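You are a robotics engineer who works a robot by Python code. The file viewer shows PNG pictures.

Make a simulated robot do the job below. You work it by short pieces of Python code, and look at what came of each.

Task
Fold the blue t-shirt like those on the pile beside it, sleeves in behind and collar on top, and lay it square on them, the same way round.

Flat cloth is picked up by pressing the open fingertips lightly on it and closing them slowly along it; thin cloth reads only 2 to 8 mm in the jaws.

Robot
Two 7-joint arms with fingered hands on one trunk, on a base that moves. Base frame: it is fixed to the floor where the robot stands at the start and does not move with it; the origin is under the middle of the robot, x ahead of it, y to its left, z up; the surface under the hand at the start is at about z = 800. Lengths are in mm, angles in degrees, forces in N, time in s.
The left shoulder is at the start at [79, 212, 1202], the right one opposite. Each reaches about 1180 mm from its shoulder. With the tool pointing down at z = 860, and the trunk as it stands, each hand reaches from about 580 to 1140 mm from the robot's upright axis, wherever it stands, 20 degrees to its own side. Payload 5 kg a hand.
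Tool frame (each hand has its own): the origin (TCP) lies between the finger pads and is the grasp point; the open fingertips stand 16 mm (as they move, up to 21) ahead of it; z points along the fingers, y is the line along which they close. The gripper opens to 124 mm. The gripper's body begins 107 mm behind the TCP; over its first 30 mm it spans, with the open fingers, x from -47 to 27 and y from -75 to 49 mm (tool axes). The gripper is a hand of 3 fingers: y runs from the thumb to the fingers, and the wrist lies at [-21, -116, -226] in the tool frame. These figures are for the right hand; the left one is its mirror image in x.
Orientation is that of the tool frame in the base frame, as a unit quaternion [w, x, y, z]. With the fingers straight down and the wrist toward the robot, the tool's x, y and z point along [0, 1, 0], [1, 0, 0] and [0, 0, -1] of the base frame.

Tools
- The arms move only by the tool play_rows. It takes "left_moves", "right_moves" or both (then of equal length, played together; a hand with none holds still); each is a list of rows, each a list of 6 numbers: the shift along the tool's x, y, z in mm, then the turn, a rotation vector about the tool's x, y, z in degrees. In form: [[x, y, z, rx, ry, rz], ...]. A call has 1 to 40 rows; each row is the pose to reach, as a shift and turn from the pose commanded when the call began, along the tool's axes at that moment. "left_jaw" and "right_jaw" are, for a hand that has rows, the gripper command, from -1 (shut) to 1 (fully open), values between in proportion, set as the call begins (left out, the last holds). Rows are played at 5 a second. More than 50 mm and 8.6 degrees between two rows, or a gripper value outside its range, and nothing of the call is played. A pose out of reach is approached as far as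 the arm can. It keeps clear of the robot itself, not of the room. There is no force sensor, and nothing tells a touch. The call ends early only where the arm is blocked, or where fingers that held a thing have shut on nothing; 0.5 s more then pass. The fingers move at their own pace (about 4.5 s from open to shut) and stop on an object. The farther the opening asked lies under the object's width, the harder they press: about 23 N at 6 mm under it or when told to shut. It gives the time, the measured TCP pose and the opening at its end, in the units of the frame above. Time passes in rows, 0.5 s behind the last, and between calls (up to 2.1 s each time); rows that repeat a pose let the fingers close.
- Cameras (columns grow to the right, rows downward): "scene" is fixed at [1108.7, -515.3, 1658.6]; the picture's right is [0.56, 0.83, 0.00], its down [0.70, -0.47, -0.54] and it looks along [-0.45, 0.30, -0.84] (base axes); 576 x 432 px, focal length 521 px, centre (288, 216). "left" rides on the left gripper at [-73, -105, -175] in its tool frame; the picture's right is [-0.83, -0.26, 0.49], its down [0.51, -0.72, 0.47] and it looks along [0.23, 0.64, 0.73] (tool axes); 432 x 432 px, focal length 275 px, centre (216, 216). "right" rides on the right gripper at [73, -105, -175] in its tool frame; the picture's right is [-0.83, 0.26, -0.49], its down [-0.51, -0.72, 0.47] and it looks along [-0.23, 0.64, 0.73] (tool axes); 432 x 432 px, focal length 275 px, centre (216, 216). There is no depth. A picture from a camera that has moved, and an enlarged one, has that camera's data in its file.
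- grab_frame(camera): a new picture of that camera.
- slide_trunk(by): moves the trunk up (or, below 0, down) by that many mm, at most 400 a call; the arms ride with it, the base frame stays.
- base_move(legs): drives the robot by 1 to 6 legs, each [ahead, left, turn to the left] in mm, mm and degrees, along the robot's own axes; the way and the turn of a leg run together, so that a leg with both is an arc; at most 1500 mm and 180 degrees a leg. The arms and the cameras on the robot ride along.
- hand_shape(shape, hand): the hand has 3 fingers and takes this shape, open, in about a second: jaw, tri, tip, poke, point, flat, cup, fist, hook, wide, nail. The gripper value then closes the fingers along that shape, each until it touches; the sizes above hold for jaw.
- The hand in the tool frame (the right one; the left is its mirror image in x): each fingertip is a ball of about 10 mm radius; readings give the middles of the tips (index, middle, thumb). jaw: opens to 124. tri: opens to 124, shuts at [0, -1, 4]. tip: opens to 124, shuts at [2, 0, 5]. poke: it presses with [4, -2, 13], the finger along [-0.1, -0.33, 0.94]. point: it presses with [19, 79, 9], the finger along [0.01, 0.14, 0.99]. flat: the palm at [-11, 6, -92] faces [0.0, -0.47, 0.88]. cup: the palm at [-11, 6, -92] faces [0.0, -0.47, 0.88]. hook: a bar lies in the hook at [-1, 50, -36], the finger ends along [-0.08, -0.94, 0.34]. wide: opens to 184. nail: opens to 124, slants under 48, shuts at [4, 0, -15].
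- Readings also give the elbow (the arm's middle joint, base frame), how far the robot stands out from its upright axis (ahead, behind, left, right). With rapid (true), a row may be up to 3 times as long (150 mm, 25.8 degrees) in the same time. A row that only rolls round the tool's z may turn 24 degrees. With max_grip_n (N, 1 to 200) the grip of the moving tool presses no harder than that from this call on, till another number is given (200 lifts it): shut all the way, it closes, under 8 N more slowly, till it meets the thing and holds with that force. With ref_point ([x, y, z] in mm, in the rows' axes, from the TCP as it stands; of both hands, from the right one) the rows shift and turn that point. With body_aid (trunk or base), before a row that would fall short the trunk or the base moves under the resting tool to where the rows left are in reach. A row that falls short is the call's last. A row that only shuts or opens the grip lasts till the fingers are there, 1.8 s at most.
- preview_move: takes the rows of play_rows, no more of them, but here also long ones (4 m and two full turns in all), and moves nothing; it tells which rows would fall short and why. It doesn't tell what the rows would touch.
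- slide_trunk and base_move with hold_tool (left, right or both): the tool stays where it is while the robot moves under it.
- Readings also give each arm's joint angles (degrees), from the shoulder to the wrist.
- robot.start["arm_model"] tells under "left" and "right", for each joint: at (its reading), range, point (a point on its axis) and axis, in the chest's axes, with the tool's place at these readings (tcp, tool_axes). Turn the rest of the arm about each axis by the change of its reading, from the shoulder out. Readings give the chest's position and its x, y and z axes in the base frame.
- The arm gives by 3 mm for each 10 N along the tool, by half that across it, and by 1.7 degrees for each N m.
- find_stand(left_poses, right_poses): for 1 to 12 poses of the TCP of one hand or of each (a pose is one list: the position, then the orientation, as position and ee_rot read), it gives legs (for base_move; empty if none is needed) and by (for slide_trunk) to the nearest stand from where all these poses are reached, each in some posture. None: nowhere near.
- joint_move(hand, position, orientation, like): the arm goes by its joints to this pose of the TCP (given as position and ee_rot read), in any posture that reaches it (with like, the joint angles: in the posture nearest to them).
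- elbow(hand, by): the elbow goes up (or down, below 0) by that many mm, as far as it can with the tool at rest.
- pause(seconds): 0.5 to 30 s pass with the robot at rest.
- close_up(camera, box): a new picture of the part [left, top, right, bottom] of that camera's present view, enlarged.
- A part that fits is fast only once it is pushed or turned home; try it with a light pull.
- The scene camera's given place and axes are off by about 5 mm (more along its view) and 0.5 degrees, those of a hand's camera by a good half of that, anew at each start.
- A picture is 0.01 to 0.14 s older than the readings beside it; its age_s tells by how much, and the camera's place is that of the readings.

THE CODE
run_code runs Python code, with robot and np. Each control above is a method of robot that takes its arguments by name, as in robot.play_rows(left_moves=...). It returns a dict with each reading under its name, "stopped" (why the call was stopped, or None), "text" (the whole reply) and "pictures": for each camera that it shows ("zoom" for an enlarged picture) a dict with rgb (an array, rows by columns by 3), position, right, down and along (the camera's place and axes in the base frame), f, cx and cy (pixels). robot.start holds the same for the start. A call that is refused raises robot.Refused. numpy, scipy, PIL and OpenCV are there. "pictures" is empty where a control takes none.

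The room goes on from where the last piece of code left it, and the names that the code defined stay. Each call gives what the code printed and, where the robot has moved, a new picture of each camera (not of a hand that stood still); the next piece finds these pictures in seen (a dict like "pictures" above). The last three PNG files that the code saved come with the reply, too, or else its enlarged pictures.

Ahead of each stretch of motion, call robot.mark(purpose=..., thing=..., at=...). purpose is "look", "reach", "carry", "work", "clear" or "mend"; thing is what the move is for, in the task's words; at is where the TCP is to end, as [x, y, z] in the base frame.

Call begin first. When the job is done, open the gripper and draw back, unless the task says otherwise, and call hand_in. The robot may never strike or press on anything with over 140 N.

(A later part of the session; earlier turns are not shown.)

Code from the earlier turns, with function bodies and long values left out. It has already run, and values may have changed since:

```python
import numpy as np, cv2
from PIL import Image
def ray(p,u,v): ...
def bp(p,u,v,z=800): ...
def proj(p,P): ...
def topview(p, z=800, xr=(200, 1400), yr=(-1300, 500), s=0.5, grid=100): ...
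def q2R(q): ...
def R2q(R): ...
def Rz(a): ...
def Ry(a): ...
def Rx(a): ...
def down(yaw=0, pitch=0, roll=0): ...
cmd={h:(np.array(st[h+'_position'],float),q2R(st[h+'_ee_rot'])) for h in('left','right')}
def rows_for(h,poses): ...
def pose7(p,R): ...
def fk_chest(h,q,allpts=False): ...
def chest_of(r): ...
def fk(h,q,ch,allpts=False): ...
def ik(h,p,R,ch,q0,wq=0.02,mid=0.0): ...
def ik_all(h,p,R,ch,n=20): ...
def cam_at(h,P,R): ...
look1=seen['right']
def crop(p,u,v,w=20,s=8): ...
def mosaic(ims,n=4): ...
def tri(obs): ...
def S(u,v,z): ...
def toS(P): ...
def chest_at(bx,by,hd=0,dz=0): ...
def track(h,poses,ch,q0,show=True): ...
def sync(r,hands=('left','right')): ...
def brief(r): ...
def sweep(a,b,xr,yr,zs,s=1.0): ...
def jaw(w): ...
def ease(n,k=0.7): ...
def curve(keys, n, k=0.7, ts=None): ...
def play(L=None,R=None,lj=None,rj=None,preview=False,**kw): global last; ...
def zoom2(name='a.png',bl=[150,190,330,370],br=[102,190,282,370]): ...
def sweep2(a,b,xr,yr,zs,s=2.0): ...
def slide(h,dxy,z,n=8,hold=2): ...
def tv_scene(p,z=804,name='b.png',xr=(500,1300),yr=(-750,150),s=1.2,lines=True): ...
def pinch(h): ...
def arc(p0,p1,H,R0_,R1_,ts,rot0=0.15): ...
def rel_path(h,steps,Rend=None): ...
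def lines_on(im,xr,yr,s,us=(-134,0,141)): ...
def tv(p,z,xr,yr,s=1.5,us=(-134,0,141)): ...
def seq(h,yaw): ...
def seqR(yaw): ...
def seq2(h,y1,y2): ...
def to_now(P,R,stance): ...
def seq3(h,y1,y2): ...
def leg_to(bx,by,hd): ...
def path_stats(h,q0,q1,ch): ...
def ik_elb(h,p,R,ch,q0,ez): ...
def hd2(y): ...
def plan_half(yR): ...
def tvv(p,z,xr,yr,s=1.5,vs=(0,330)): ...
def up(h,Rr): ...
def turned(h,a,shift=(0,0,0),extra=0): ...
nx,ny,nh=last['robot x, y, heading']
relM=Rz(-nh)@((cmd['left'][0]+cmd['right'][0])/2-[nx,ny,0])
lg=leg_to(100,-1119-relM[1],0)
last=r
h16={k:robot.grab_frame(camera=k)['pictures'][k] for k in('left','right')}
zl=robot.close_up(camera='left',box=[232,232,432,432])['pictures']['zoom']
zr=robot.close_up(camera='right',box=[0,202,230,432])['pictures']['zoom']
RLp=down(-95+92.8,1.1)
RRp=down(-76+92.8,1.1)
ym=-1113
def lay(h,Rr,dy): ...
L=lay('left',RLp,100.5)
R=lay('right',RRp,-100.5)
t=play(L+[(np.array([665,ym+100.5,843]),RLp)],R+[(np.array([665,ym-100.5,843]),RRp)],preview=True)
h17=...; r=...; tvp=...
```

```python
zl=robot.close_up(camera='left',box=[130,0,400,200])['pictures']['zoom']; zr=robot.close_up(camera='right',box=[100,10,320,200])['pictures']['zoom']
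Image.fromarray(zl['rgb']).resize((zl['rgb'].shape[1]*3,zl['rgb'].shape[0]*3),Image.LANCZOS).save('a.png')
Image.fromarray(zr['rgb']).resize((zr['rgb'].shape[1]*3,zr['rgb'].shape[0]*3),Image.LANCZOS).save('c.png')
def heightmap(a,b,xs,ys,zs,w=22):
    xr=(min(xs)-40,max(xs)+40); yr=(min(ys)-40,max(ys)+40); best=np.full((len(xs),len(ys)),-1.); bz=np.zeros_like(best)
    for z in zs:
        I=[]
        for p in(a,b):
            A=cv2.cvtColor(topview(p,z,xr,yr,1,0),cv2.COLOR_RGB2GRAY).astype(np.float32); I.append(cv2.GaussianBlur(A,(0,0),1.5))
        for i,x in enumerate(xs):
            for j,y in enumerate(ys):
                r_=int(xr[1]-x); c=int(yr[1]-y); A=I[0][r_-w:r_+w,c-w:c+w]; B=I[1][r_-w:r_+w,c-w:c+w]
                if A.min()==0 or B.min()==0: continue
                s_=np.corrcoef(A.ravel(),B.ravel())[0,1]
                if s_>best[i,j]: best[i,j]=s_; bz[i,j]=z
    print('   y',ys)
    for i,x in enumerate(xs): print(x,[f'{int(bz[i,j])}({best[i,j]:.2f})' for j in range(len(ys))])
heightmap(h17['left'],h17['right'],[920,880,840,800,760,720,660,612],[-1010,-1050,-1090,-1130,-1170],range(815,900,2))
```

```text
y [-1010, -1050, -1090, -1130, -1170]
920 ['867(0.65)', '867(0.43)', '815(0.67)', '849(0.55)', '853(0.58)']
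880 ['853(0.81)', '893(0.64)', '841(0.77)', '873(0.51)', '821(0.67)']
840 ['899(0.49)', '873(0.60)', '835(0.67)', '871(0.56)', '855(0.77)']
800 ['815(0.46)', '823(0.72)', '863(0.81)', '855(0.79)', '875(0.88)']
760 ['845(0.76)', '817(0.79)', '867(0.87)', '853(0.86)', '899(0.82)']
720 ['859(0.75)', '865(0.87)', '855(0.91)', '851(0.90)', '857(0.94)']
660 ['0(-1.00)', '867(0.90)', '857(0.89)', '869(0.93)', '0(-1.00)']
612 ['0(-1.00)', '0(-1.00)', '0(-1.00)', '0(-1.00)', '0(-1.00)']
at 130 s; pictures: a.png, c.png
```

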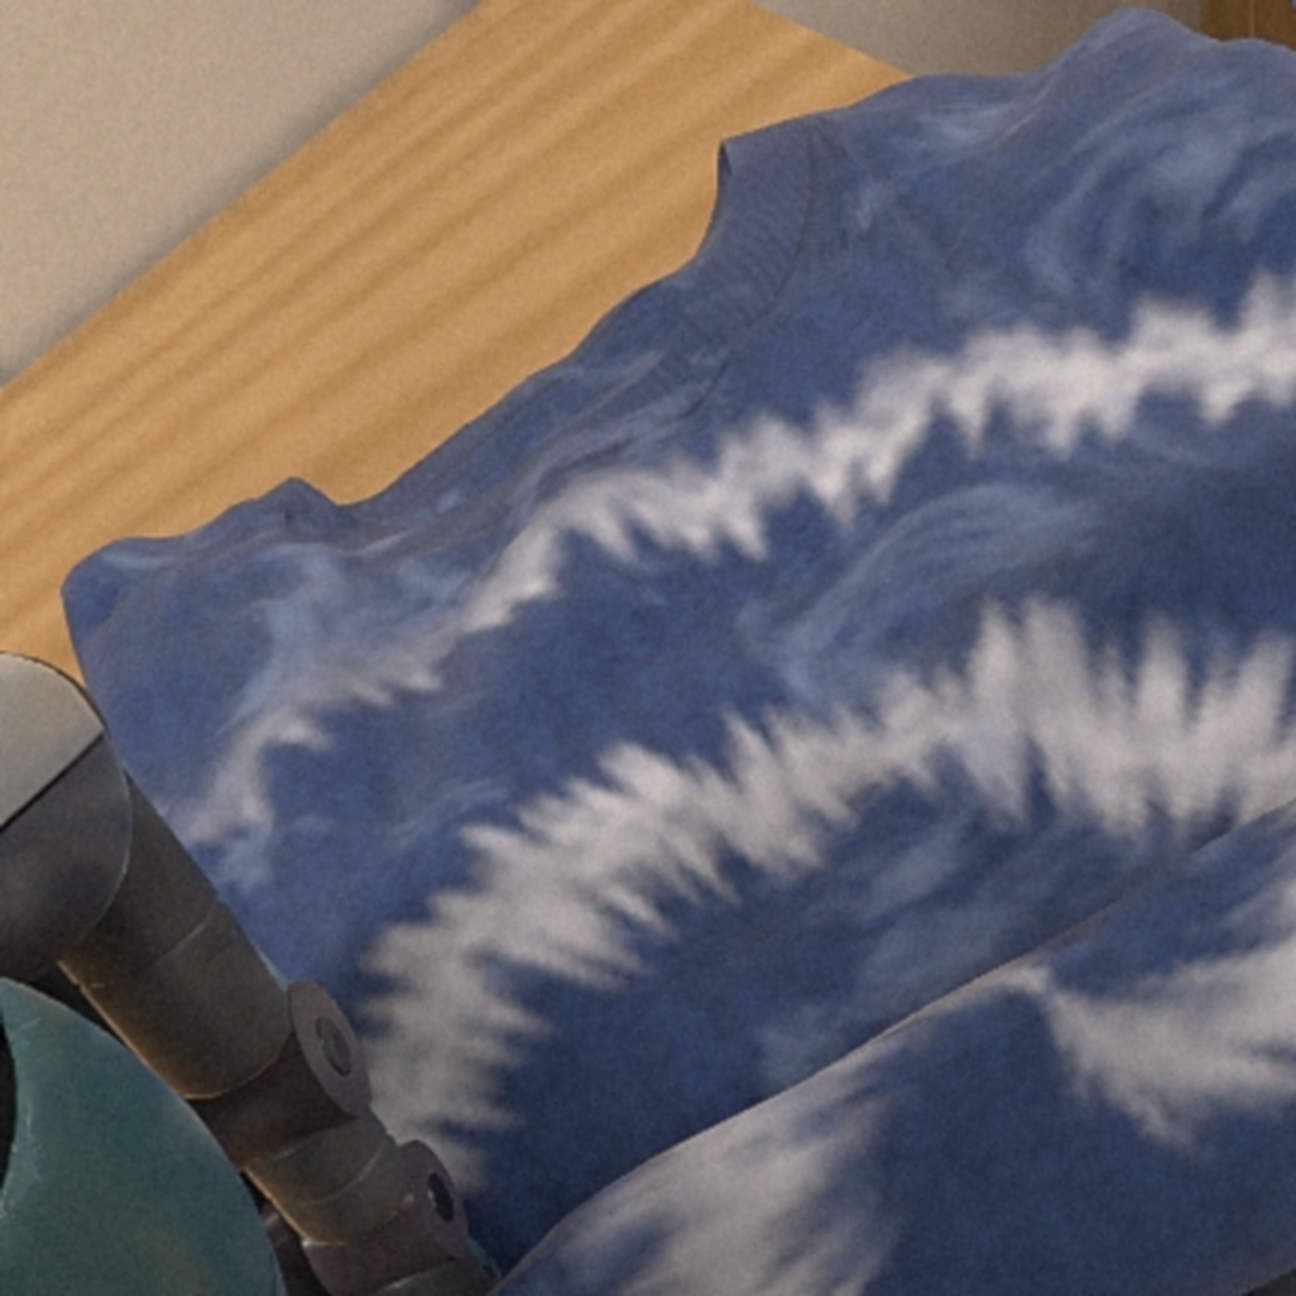

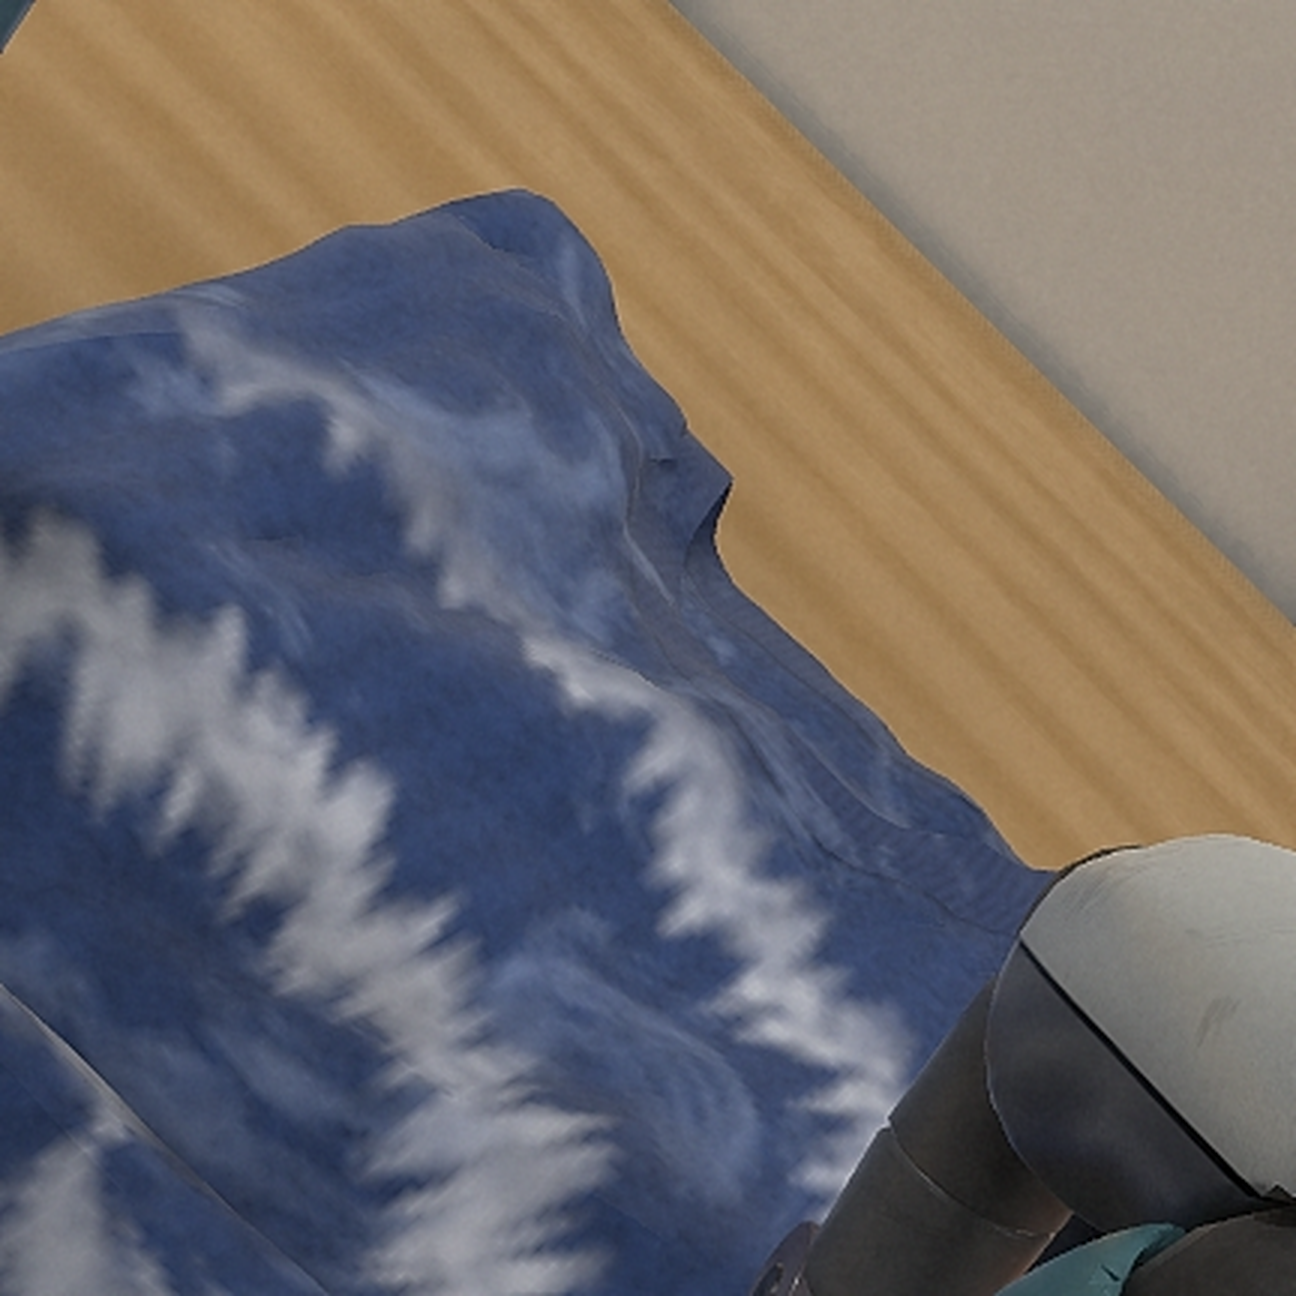

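```python
ym=-1115
dL=np.array([673,ym+100.5,844.]); dR=np.array([673,ym-100.5,844.])
r=play(curve([cmd['left'],(dL,RLp)],5,k=1),curve([cmd['right'],(dR,RRp)],5,k=1))
zoom2(bl=[150,150,432,432],br=[0,150,282,432])
```

```text
t 134.0 stopped None base [108.7, -1053.9, 0.2] chest [169.4, -1054.1, 1216.5]
left [  673.6 -1014.9   845.3] d [ 0.6 -0.4  1.3] drot [-0.3 -0.  -0.1] open 0.0 q [80.0, 40.0, -70.0, 135.0, 25.0, -98.0, 76.0]
    tips [[-8.8, -0.3, 4.0], [16.9, 3.4, 6.2], [5.8, -23.5, 3.9]] z [841.3, 839.1, 840.9]
right [  673.4 -1215.1   845.7] d [0.4 0.4 1.7] drot [ 0.2 -0.   0.2] open 0.0 q [113.0, 64.0, -105.0, 138.0, 36.0, -62.0, 72.0]
    tips [[5.4, 1.5, 4.3], [-16.2, -0.7, 4.3], [4.4, -22.8, 3.6]] z [841.4, 841.3, 841.6]
at 134 s; pictures: scene, right, left, a.png
```

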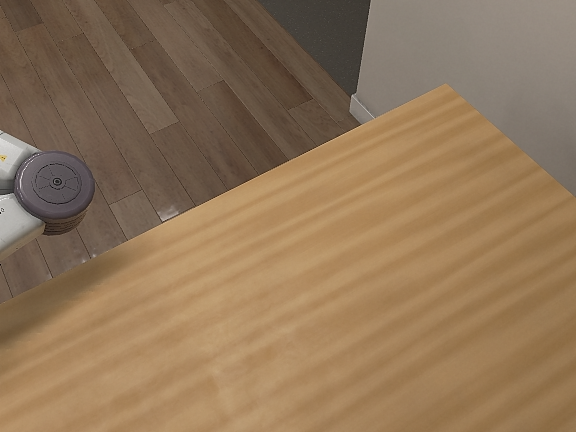

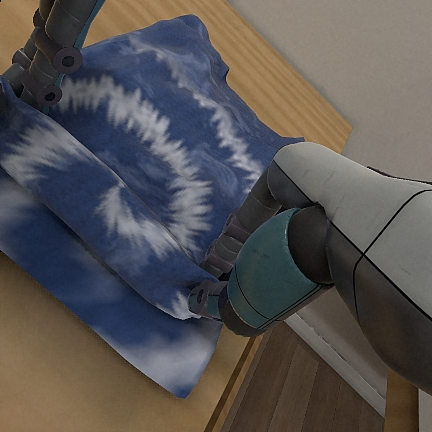

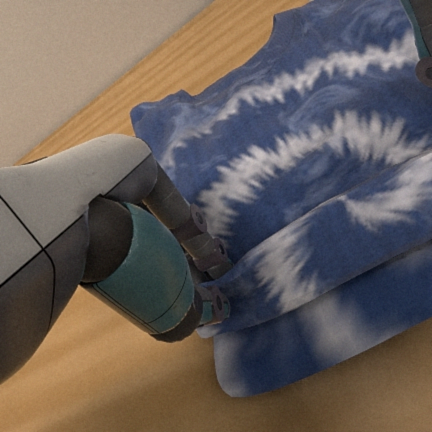

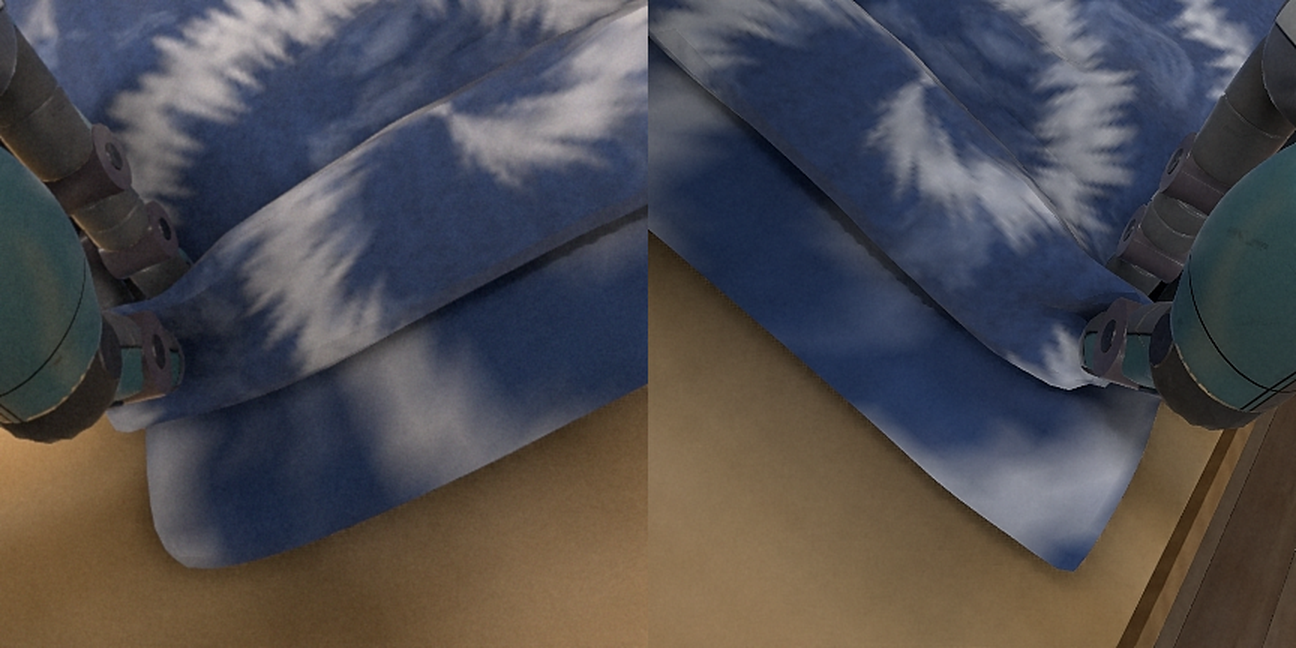

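```python
robot.mark(purpose='work',thing='folded blue t-shirt (spread the fold edge flat)',at=[645,-1224,843])
r=play(slide('left',-hd2(-2.2)*30,843,n=9,hold=1),slide('right',-hd2(16.8)*30,843,n=9,hold=1),jaw(50),jaw(50))
zoom2(bl=[150,150,432,432],br=[0,150,282,432])
h18={k:robot.grab_frame(camera=k)['pictures'][k] for k in('left','right')}
Image.fromarray(np.hstack([tvp(h18[k],838) for k in('left','right')])).save('b.png')
```

```text
t 137.1 stopped None base [108.8, -1053.9, 0.2] chest [170.1, -1054.2, 1216.2]
left [  644.3 -1013.3   843.3] d [1.3 0.  0.3] drot [-0.3 -0.   0. ] open 47.9 q [78.0, 40.0, -70.0, 139.0, 23.0, -100.0, 77.0]
    tips [[-8.1, 33.5, 5.1], [16.0, 34.2, 5.4], [0.2, -34.9, 3.7]] z [838.9, 838.5, 838.9]
right [  645.1 -1224.1   843.2] d [0.8 0.1 0.2] drot [ 0.2 -0.   0.3] open 49.7 q [112.0, 67.0, -105.0, 141.0, 33.0, -62.0, 73.0]
    tips [[7.8, 34.4, 5.3], [-15.5, 33.9, 4.8], [0.3, -36.1, 3.1]] z [838.6, 839.1, 839.4]
at 138 s; pictures: scene, right, left, a.png, b.png
```

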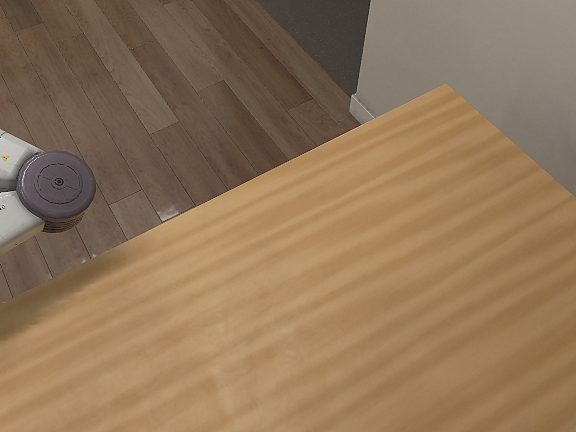

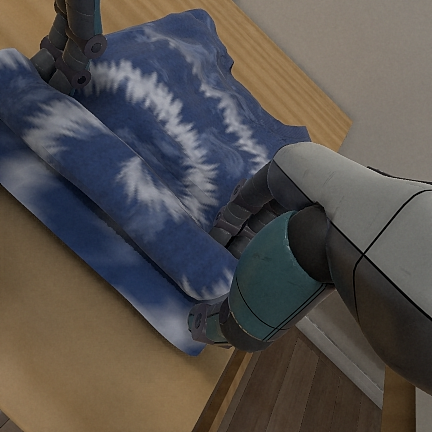

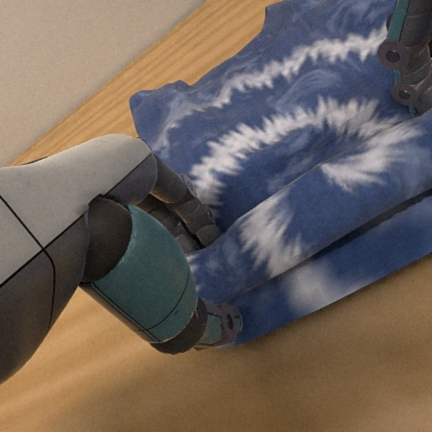

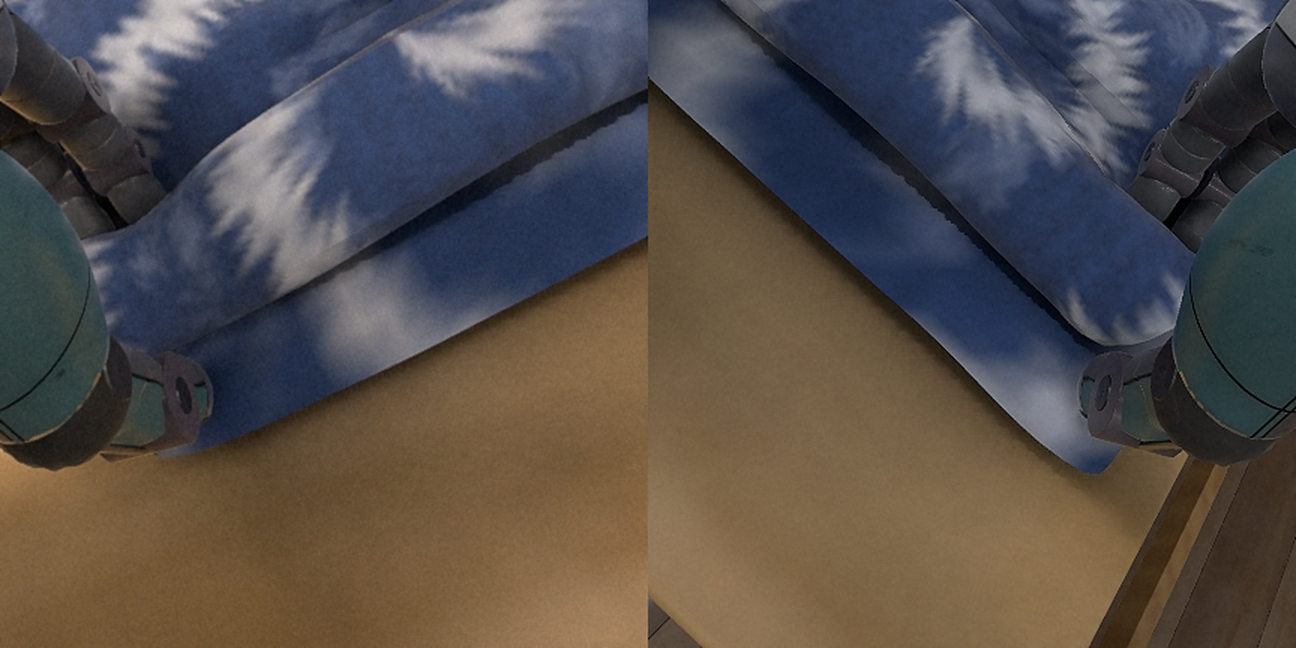

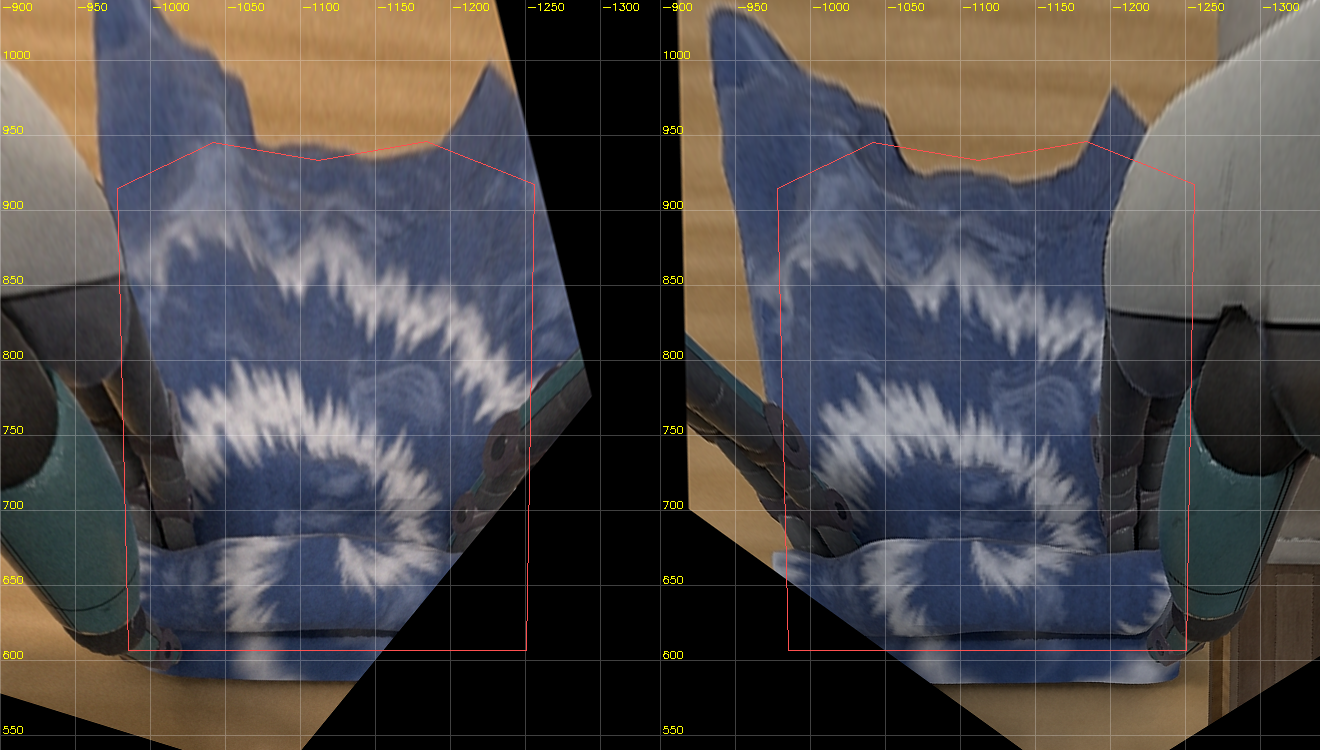

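```python
def stroke(h,yaw,dy):
    p,_=cmd[h]; f0=p+cmd[h][1]@np.array([0,34,5.])   # finger tips
    out=[]
    for dx,dz,pt in[(-4,1,-1),(-10,3,-3),(-17,6,-5),(-25,10,-7),(-33,15,-9),(-39,23,-11),(-42,36,-12),(-40,55,-12)]:
        Rr=down(yaw,pt); out.append((f0+[dx,0,dz]-Rr@np.array([0,34,5.]),Rr))
    end=(np.array([700,p[1]+dy,1010.]),down(0,-12))
    return out+curve([out[-1],end],8,k=0.5)
L=stroke('left',-2.2,60); R=stroke('right',16.8,-60)
t=play(L,R,preview=True)
if 'short' not in t:
    robot.mark(purpose='clear',thing='folded blue t-shirt (smooth the edge and draw back)',at=R[-1][0].tolist())
    r=play(L,R)
    h19={k:robot.grab_frame(camera=k)['pictures'][k] for k in('left','right')}
    Image.fromarray(np.hstack([tvp(h19[k],850) for k in('left','right')])).save('b.png')
    zoom2(bl=[172,130,432,390],br=[0,130,260,390])
```

```text
left max step 24.3 2.1
right max step 24.2 2.7
every row is in reach
left fingertips at the last pose, as now bent (base frame): [[733.0, -963.0, 998.0], [734.0, -939.0, 998.0], [664.0, -954.0, 1013.0]]
right fingertips at the last pose, as now bent (base frame): [[732.0, -1276.0, 998.0], [733.0, -1300.0, 997.0], [664.0, -1284.0, 1014.0]]
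t 143.1 stopped None base [108.7, -1053.9, 0.2] chest [169.7, -1054.3, 1218.2]
left [ 700.2 -953.8 1009.7] d [ 0.2 -0.5 -0.3] drot [-0.2 -0.2 -0.2] open 49.9 q [104.0, 46.0, -65.0, 130.0, 64.0, -101.0, 74.0]
    tips [[-7.7, 34.9, 5.2], [16.0, 34.2, 5.4], [0.2, -34.9, 3.7]] z [997.5, 997.3, 1013.2]
right [  700.2 -1284.6  1009.7] d [ 0.2 -0.4 -0.3] drot [0.2 0.2 0.3] open 50.8 q [130.0, 66.0, -96.0, 130.0, 74.0, -80.0, 66.0]
    tips [[7.8, 35.6, 5.0], [-15.5, 33.9, 4.8], [0.3, -36.1, 3.1]] z [997.3, 997.8, 1014.3]
at 143 s; pictures: scene, right, left, b.png, a.png
```

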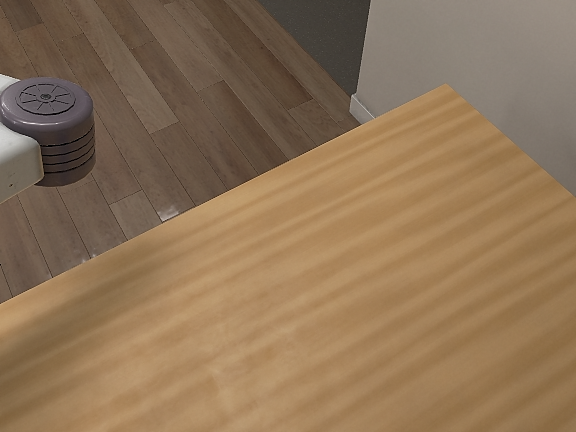

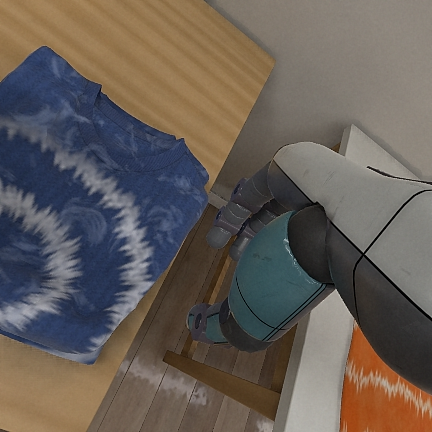

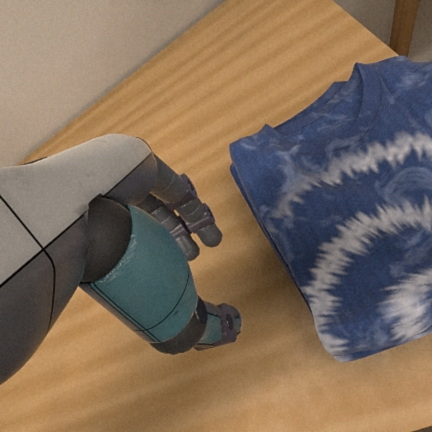

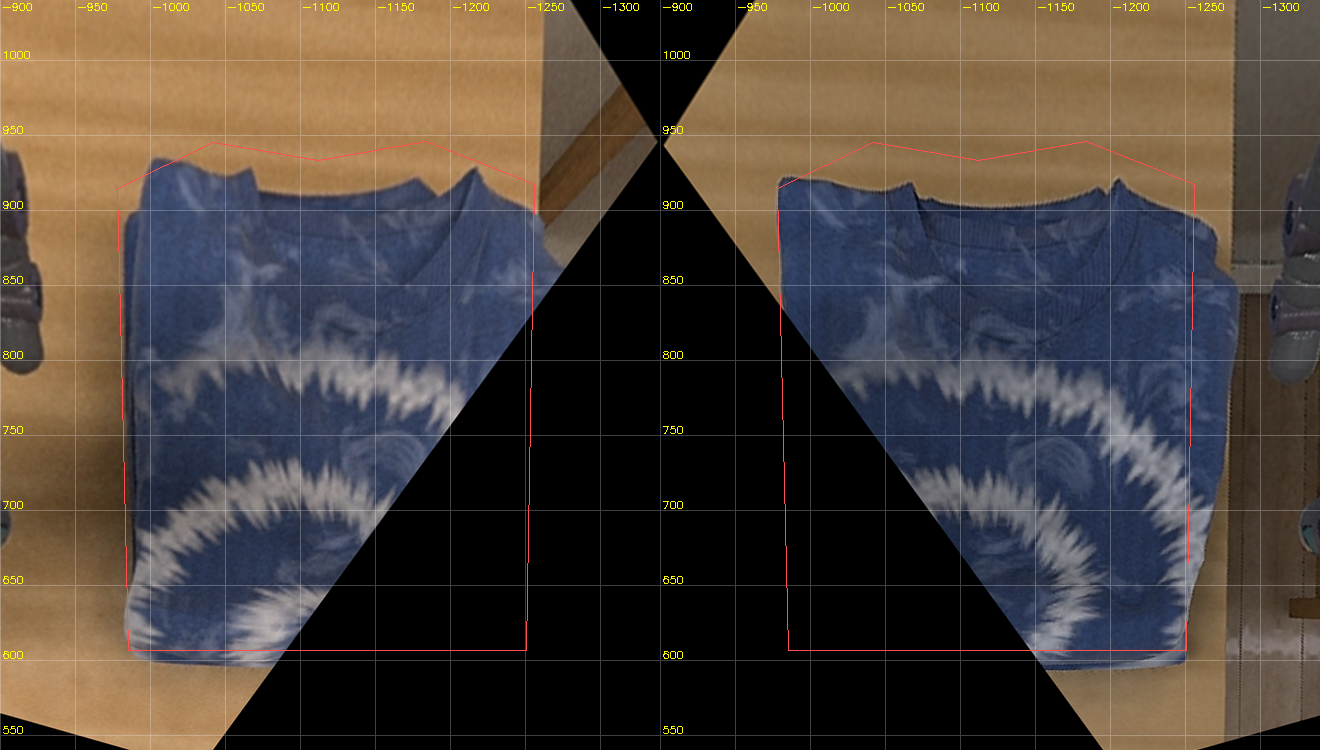

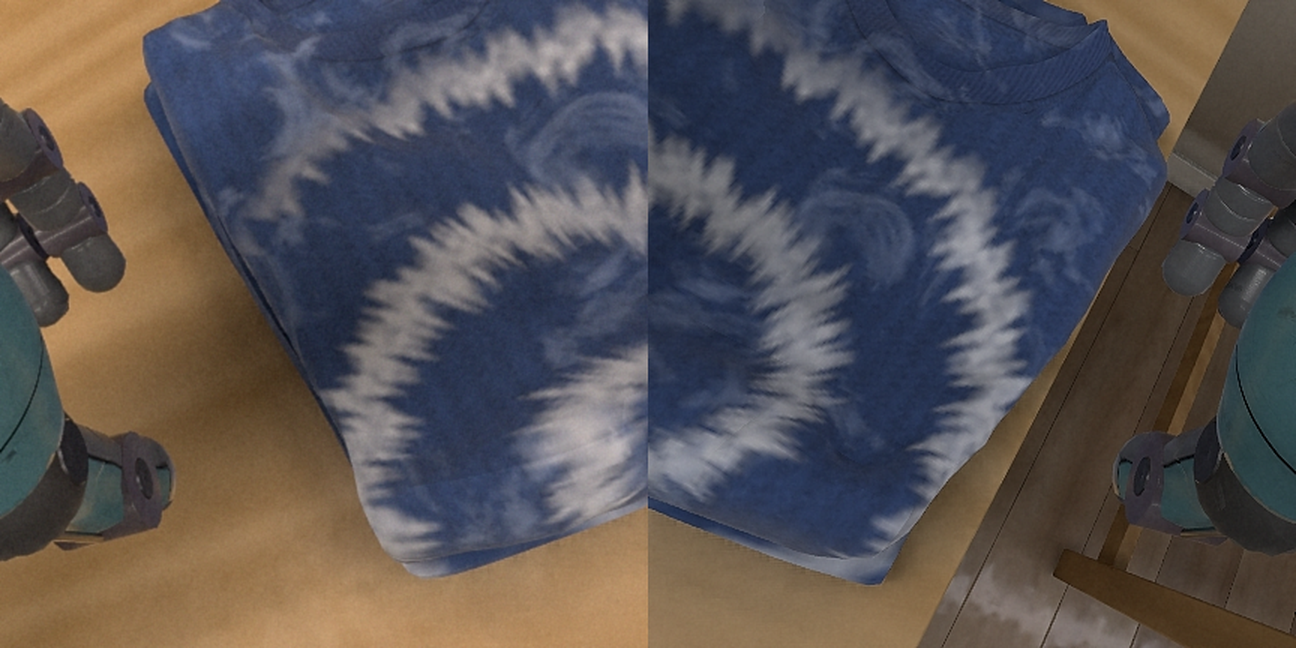

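```python
def big(cam,box,k=2):
    z=robot.close_up(camera=cam,box=box)['pictures']['zoom']; return z,np.array(Image.fromarray(z['rgb']).resize((432*k,432*k),Image.LANCZOS))
zl1,a1=big('left',[292,260,432,400]); zr1,a2=big('right',[0,260,140,400])
zl2,b1=big('left',[215,30,432,247]); zr2,b2=big('right',[10,30,227,247])
Image.fromarray(np.hstack([a1,a2])).save('a.png'); Image.fromarray(np.hstack([b1,b2])).save('c.png')
print(h19['left']['position'],h19['right']['position'])
heightmap(h19['left'],h19['right'],[890,860,820,790,750,720],[-1030,-1070,-1110,-1150,-1190],range(815,900,2),w=18)
```

```text
[  633.2 -1026.   1202.7] [  634.8 -1212.5  1203.8]
   y [-1030, -1070, -1110, -1150, -1190]
890 ['891(0.74)', '883(0.77)', '881(0.76)', '895(0.75)', '879(0.78)']
860 ['889(0.64)', '899(0.46)', '899(0.74)', '853(0.56)', '853(0.55)']
820 ['861(0.83)', '857(0.75)', '819(0.73)', '815(0.65)', '855(0.46)']
790 ['831(0.68)', '851(0.62)', '889(0.76)', '867(0.84)', '853(0.93)']
750 ['0(-1.00)', '819(0.55)', '899(0.76)', '895(0.89)', '0(-1.00)']
720 ['0(-1.00)', '0(-1.00)', '889(0.89)', '839(0.87)', '0(-1.00)']
at 143 s; pictures: a.png, c.png
```

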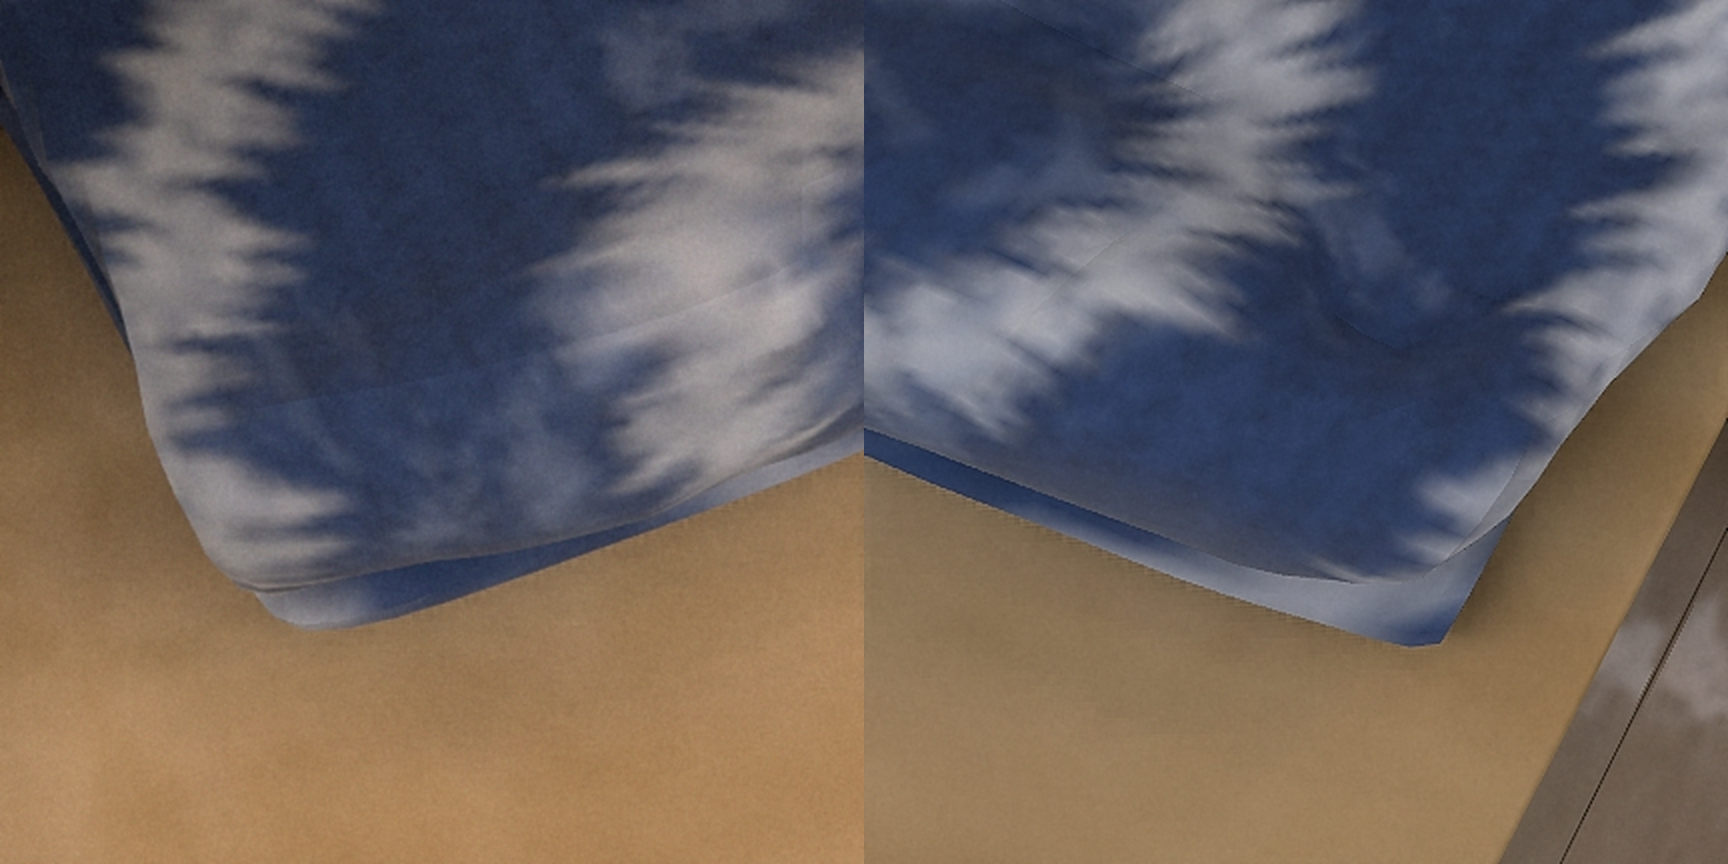

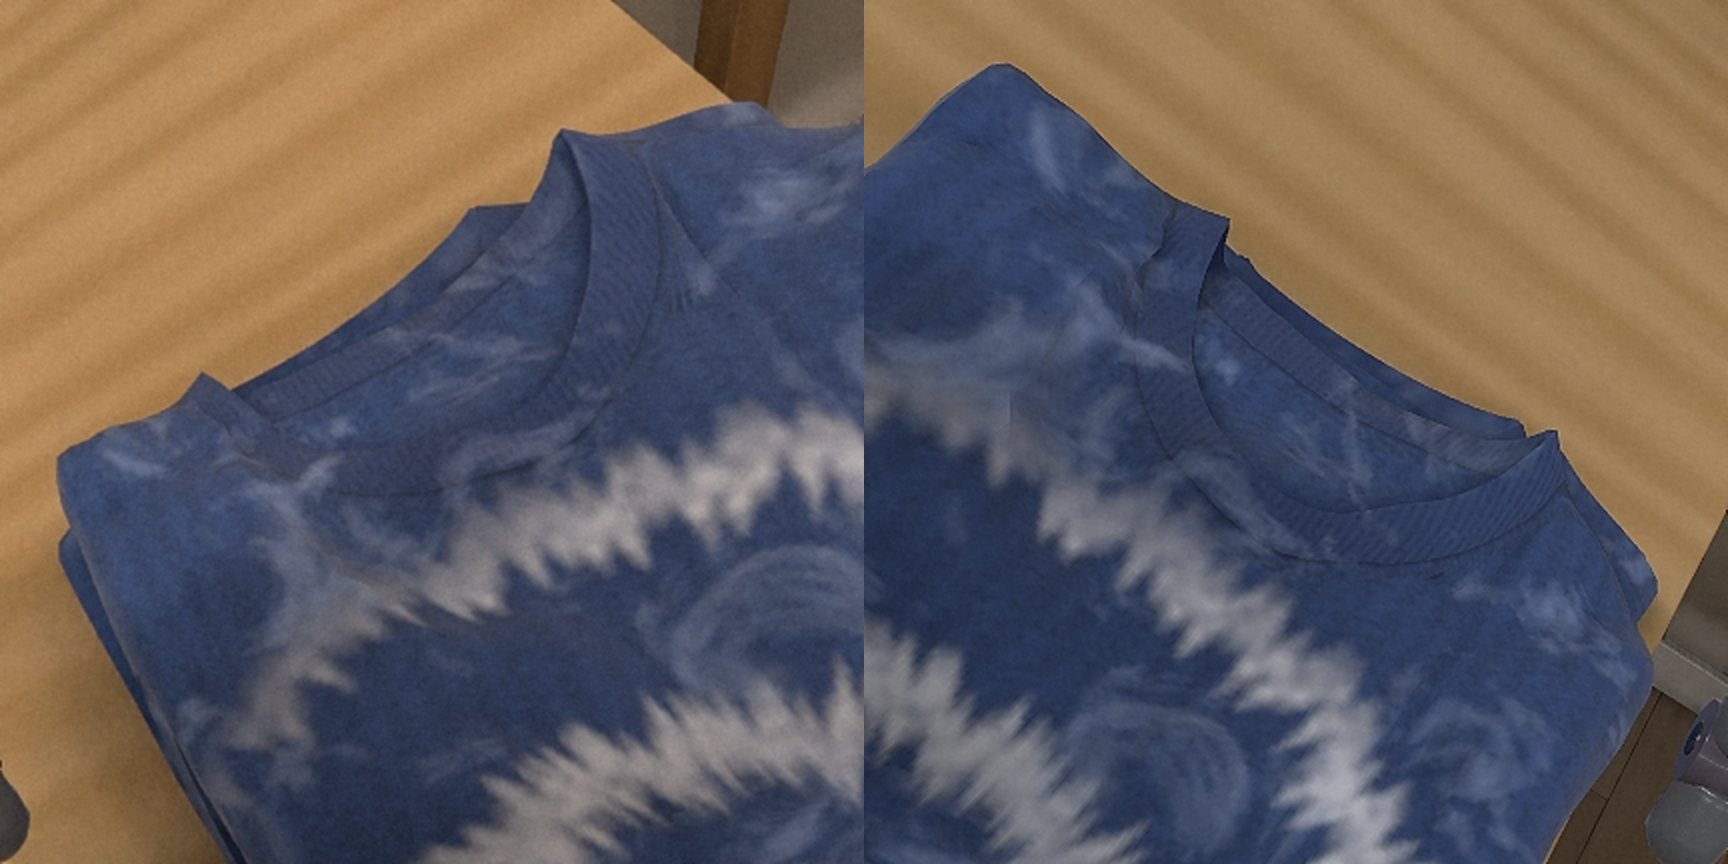

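```python
k=217/864
def PL(u,v): return (h19['left'],215+u*k,30+v*k)
def PR(u,v): return (h19['right'],10+(u-864)*k,30+v*k)
for n,a,b in[('left shoulder',PL(72,447),PR(1003,64)),('left collar tip',PL(203,373),PR(1230,218)),('right collar tip',PL(563,128),PR(1556,430)),('pile right collar tip',PL(470,208),PR(1522,424)),('neck spot',PL(340,428),PR(1226,370)),('right shoulder',PL(752,102),PR(1655,580))]:
    print(n,tri([a,b]))
# match the print between the two views, allowing a small calibration shift along x
def hm2(a,b,pts,zs,w=20,m=10):
    for x,y in pts:
        best=(-1,0,0)
        for z in zs:
            I=[]
            for p in(a,b):
                A=cv2.cvtColor(topview(p,z,(x-w-m,x+w+m),(y-w,y+w),1,0),cv2.COLOR_RGB2GRAY).astype(np.float32); I.append(cv2.GaussianBlur(A,(0,0),1.0))
            if min(I[0].min(),I[1].min())==0: continue
            res=cv2.matchTemplate(I[0],I[1][m:-m],cv2.TM_CCOEFF_NORMED); 
            if res.max()>best[0]: best=(round(float(res.max()),2),z,int(res.argmax())-m)
        print((x,y),best)
hm2(h19['left'],h19['right'],[(850,-1050),(800,-1060),(795,-1100),(785,-1140),(770,-1165),(725,-1110),(715,-1130),(860,-1130),(860,-1190)],range(825,900,2))
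for n,p,uv,zs in[('near left',h19['left'],(292+235*140/864,260+580*140/864),(840,850)),('pile near left',h19['left'],(292+290*140/864,260+627*140/864),(818,)),('near right',h19['right'],((1430-864)*140/864,260+570*140/864),(840,850)),('pile near right',h19['right'],((1440-864)*140/864,260+645*140/864),(818,)),('right bulge',h19['right'],(10+(1650-864)*k,30+690*k),(840,850,860)),('pile left shoulder',h19['left'],(215+62*k,30+545*k),(822,))]:
    print(n,[bp(p,*uv,z).round() for z in zs])
```

```text
left shoulder (array([  885.4, -1012. ,   899.6]), array([4.2, 4.2]))
left collar tip (array([  922.7, -1067.3,   850.3]), array([3., 3.]))
right collar tip (array([  909.2, -1206.8,   868.7]), array([2.4, 2.4]))
pile right collar tip (array([  947.5, -1192.3,   813. ]), array([3., 3.]))
neck spot (array([  872.7, -1097. ,   840. ]), array([3.5, 3.5]))
right shoulder (array([  900.8, -1272. ,   833.7]), array([2.3, 2.3]))
(850, -1050) (0.86, 861, -9)
(800, -1060) (0.87, 869, -6)
(795, -1100) (0.95, 849, -7)
(785, -1140) (0.97, 847, -5)
(770, -1165) (0.97, 847, -4)
(725, -1110) (0.97, 849, -4)
(715, -1130) (0.96, 845, -4)
(860, -1130) (0.91, 845, -7)
(860, -1190) (0.71, 865, -9)
near left [array([ 611., -984.,  840.]), array([ 612., -985.,  850.])]
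pile near left [array([ 600., -986.,  818.])]
near right [array([  608., -1244.,   840.]), array([  609., -1243.,   850.])]
pile near right [array([  596., -1255.,   818.])]
right bulge [array([  848., -1289.,   840.]), array([  842., -1287.,   850.]), array([  837., -1285.,   860.])]
pile left shoulder [array([ 915., -984.,  822.])]
at 143 s; pictures: none, as the robot has not moved
```

```python
RLn=down(-10,1.1); RRn=down(10,1.1)
nL=np.array([850,-1028,849.]); nR=np.array([820,-1232,845.])
L=curve([cmd['left'],(nL+[-12,6,70],RLn),(nL,RLn)],14,k=1); R=curve([cmd['right'],(nR+[-10,-5,70],RRn),(nR,RRn)],14,k=1)
t=play(L,R,preview=True)
if 'short' not in t:
    robot.mark(purpose='reach',thing='folded blue t-shirt (shoulders, to square it on the pile)',at=nR.tolist())
    r=play(L,R)
    zoom2(bl=[150,100,432,382],br=[0,100,282,382])
    h20={k:robot.grab_frame(camera=k)['pictures'][k] for k in('left','right')}
    Image.fromarray(np.hstack([tvp(h20[k],845) for k in('left','right')])).save('b.png')
```

```text
left max step 28.0 2.6
right max step 24.6 2.7
every row is in reach
left fingertips at the last pose, as now bent (base frame): [[884.0, -1042.0, 844.0], [887.0, -1019.0, 844.0], [815.0, -1022.0, 844.0]]
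right fingertips at the last pose, as now bent (base frame): [[853.0, -1218.0, 840.0], [856.0, -1242.0, 840.0], [785.0, -1238.0, 841.0]]
t 146.4 stopped None base [108.7, -1053.9, 0.2] chest [168.6, -1054.1, 1216.4]
left [  850.2 -1028.5   851.6] d [ 0.2 -0.5  2.6] drot [ 0.1 -0.2 -0.2] open 49.0 q [95.0, 37.0, -76.0, 111.0, 38.0, -76.0, 63.0]
    tips [[-7.6, 34.1, 5.4], [14.9, 33.8, 5.1], [0.2, -34.9, 3.7]] z [847.0, 847.3, 847.1]
right [  820.2 -1231.6   848.5] d [0.2 0.4 3.5] drot [-0.  -0.1 -0. ] open 50.6 q [115.0, 56.0, -103.0, 118.0, 44.0, -58.0, 68.0]
    tips [[8.5, 34.0, 4.6], [-14.7, 32.9, 4.8], [0.3, -36.1, 3.1]] z [844.6, 844.4, 844.6]
at 147 s; pictures: scene, right, left, a.png, b.png
```

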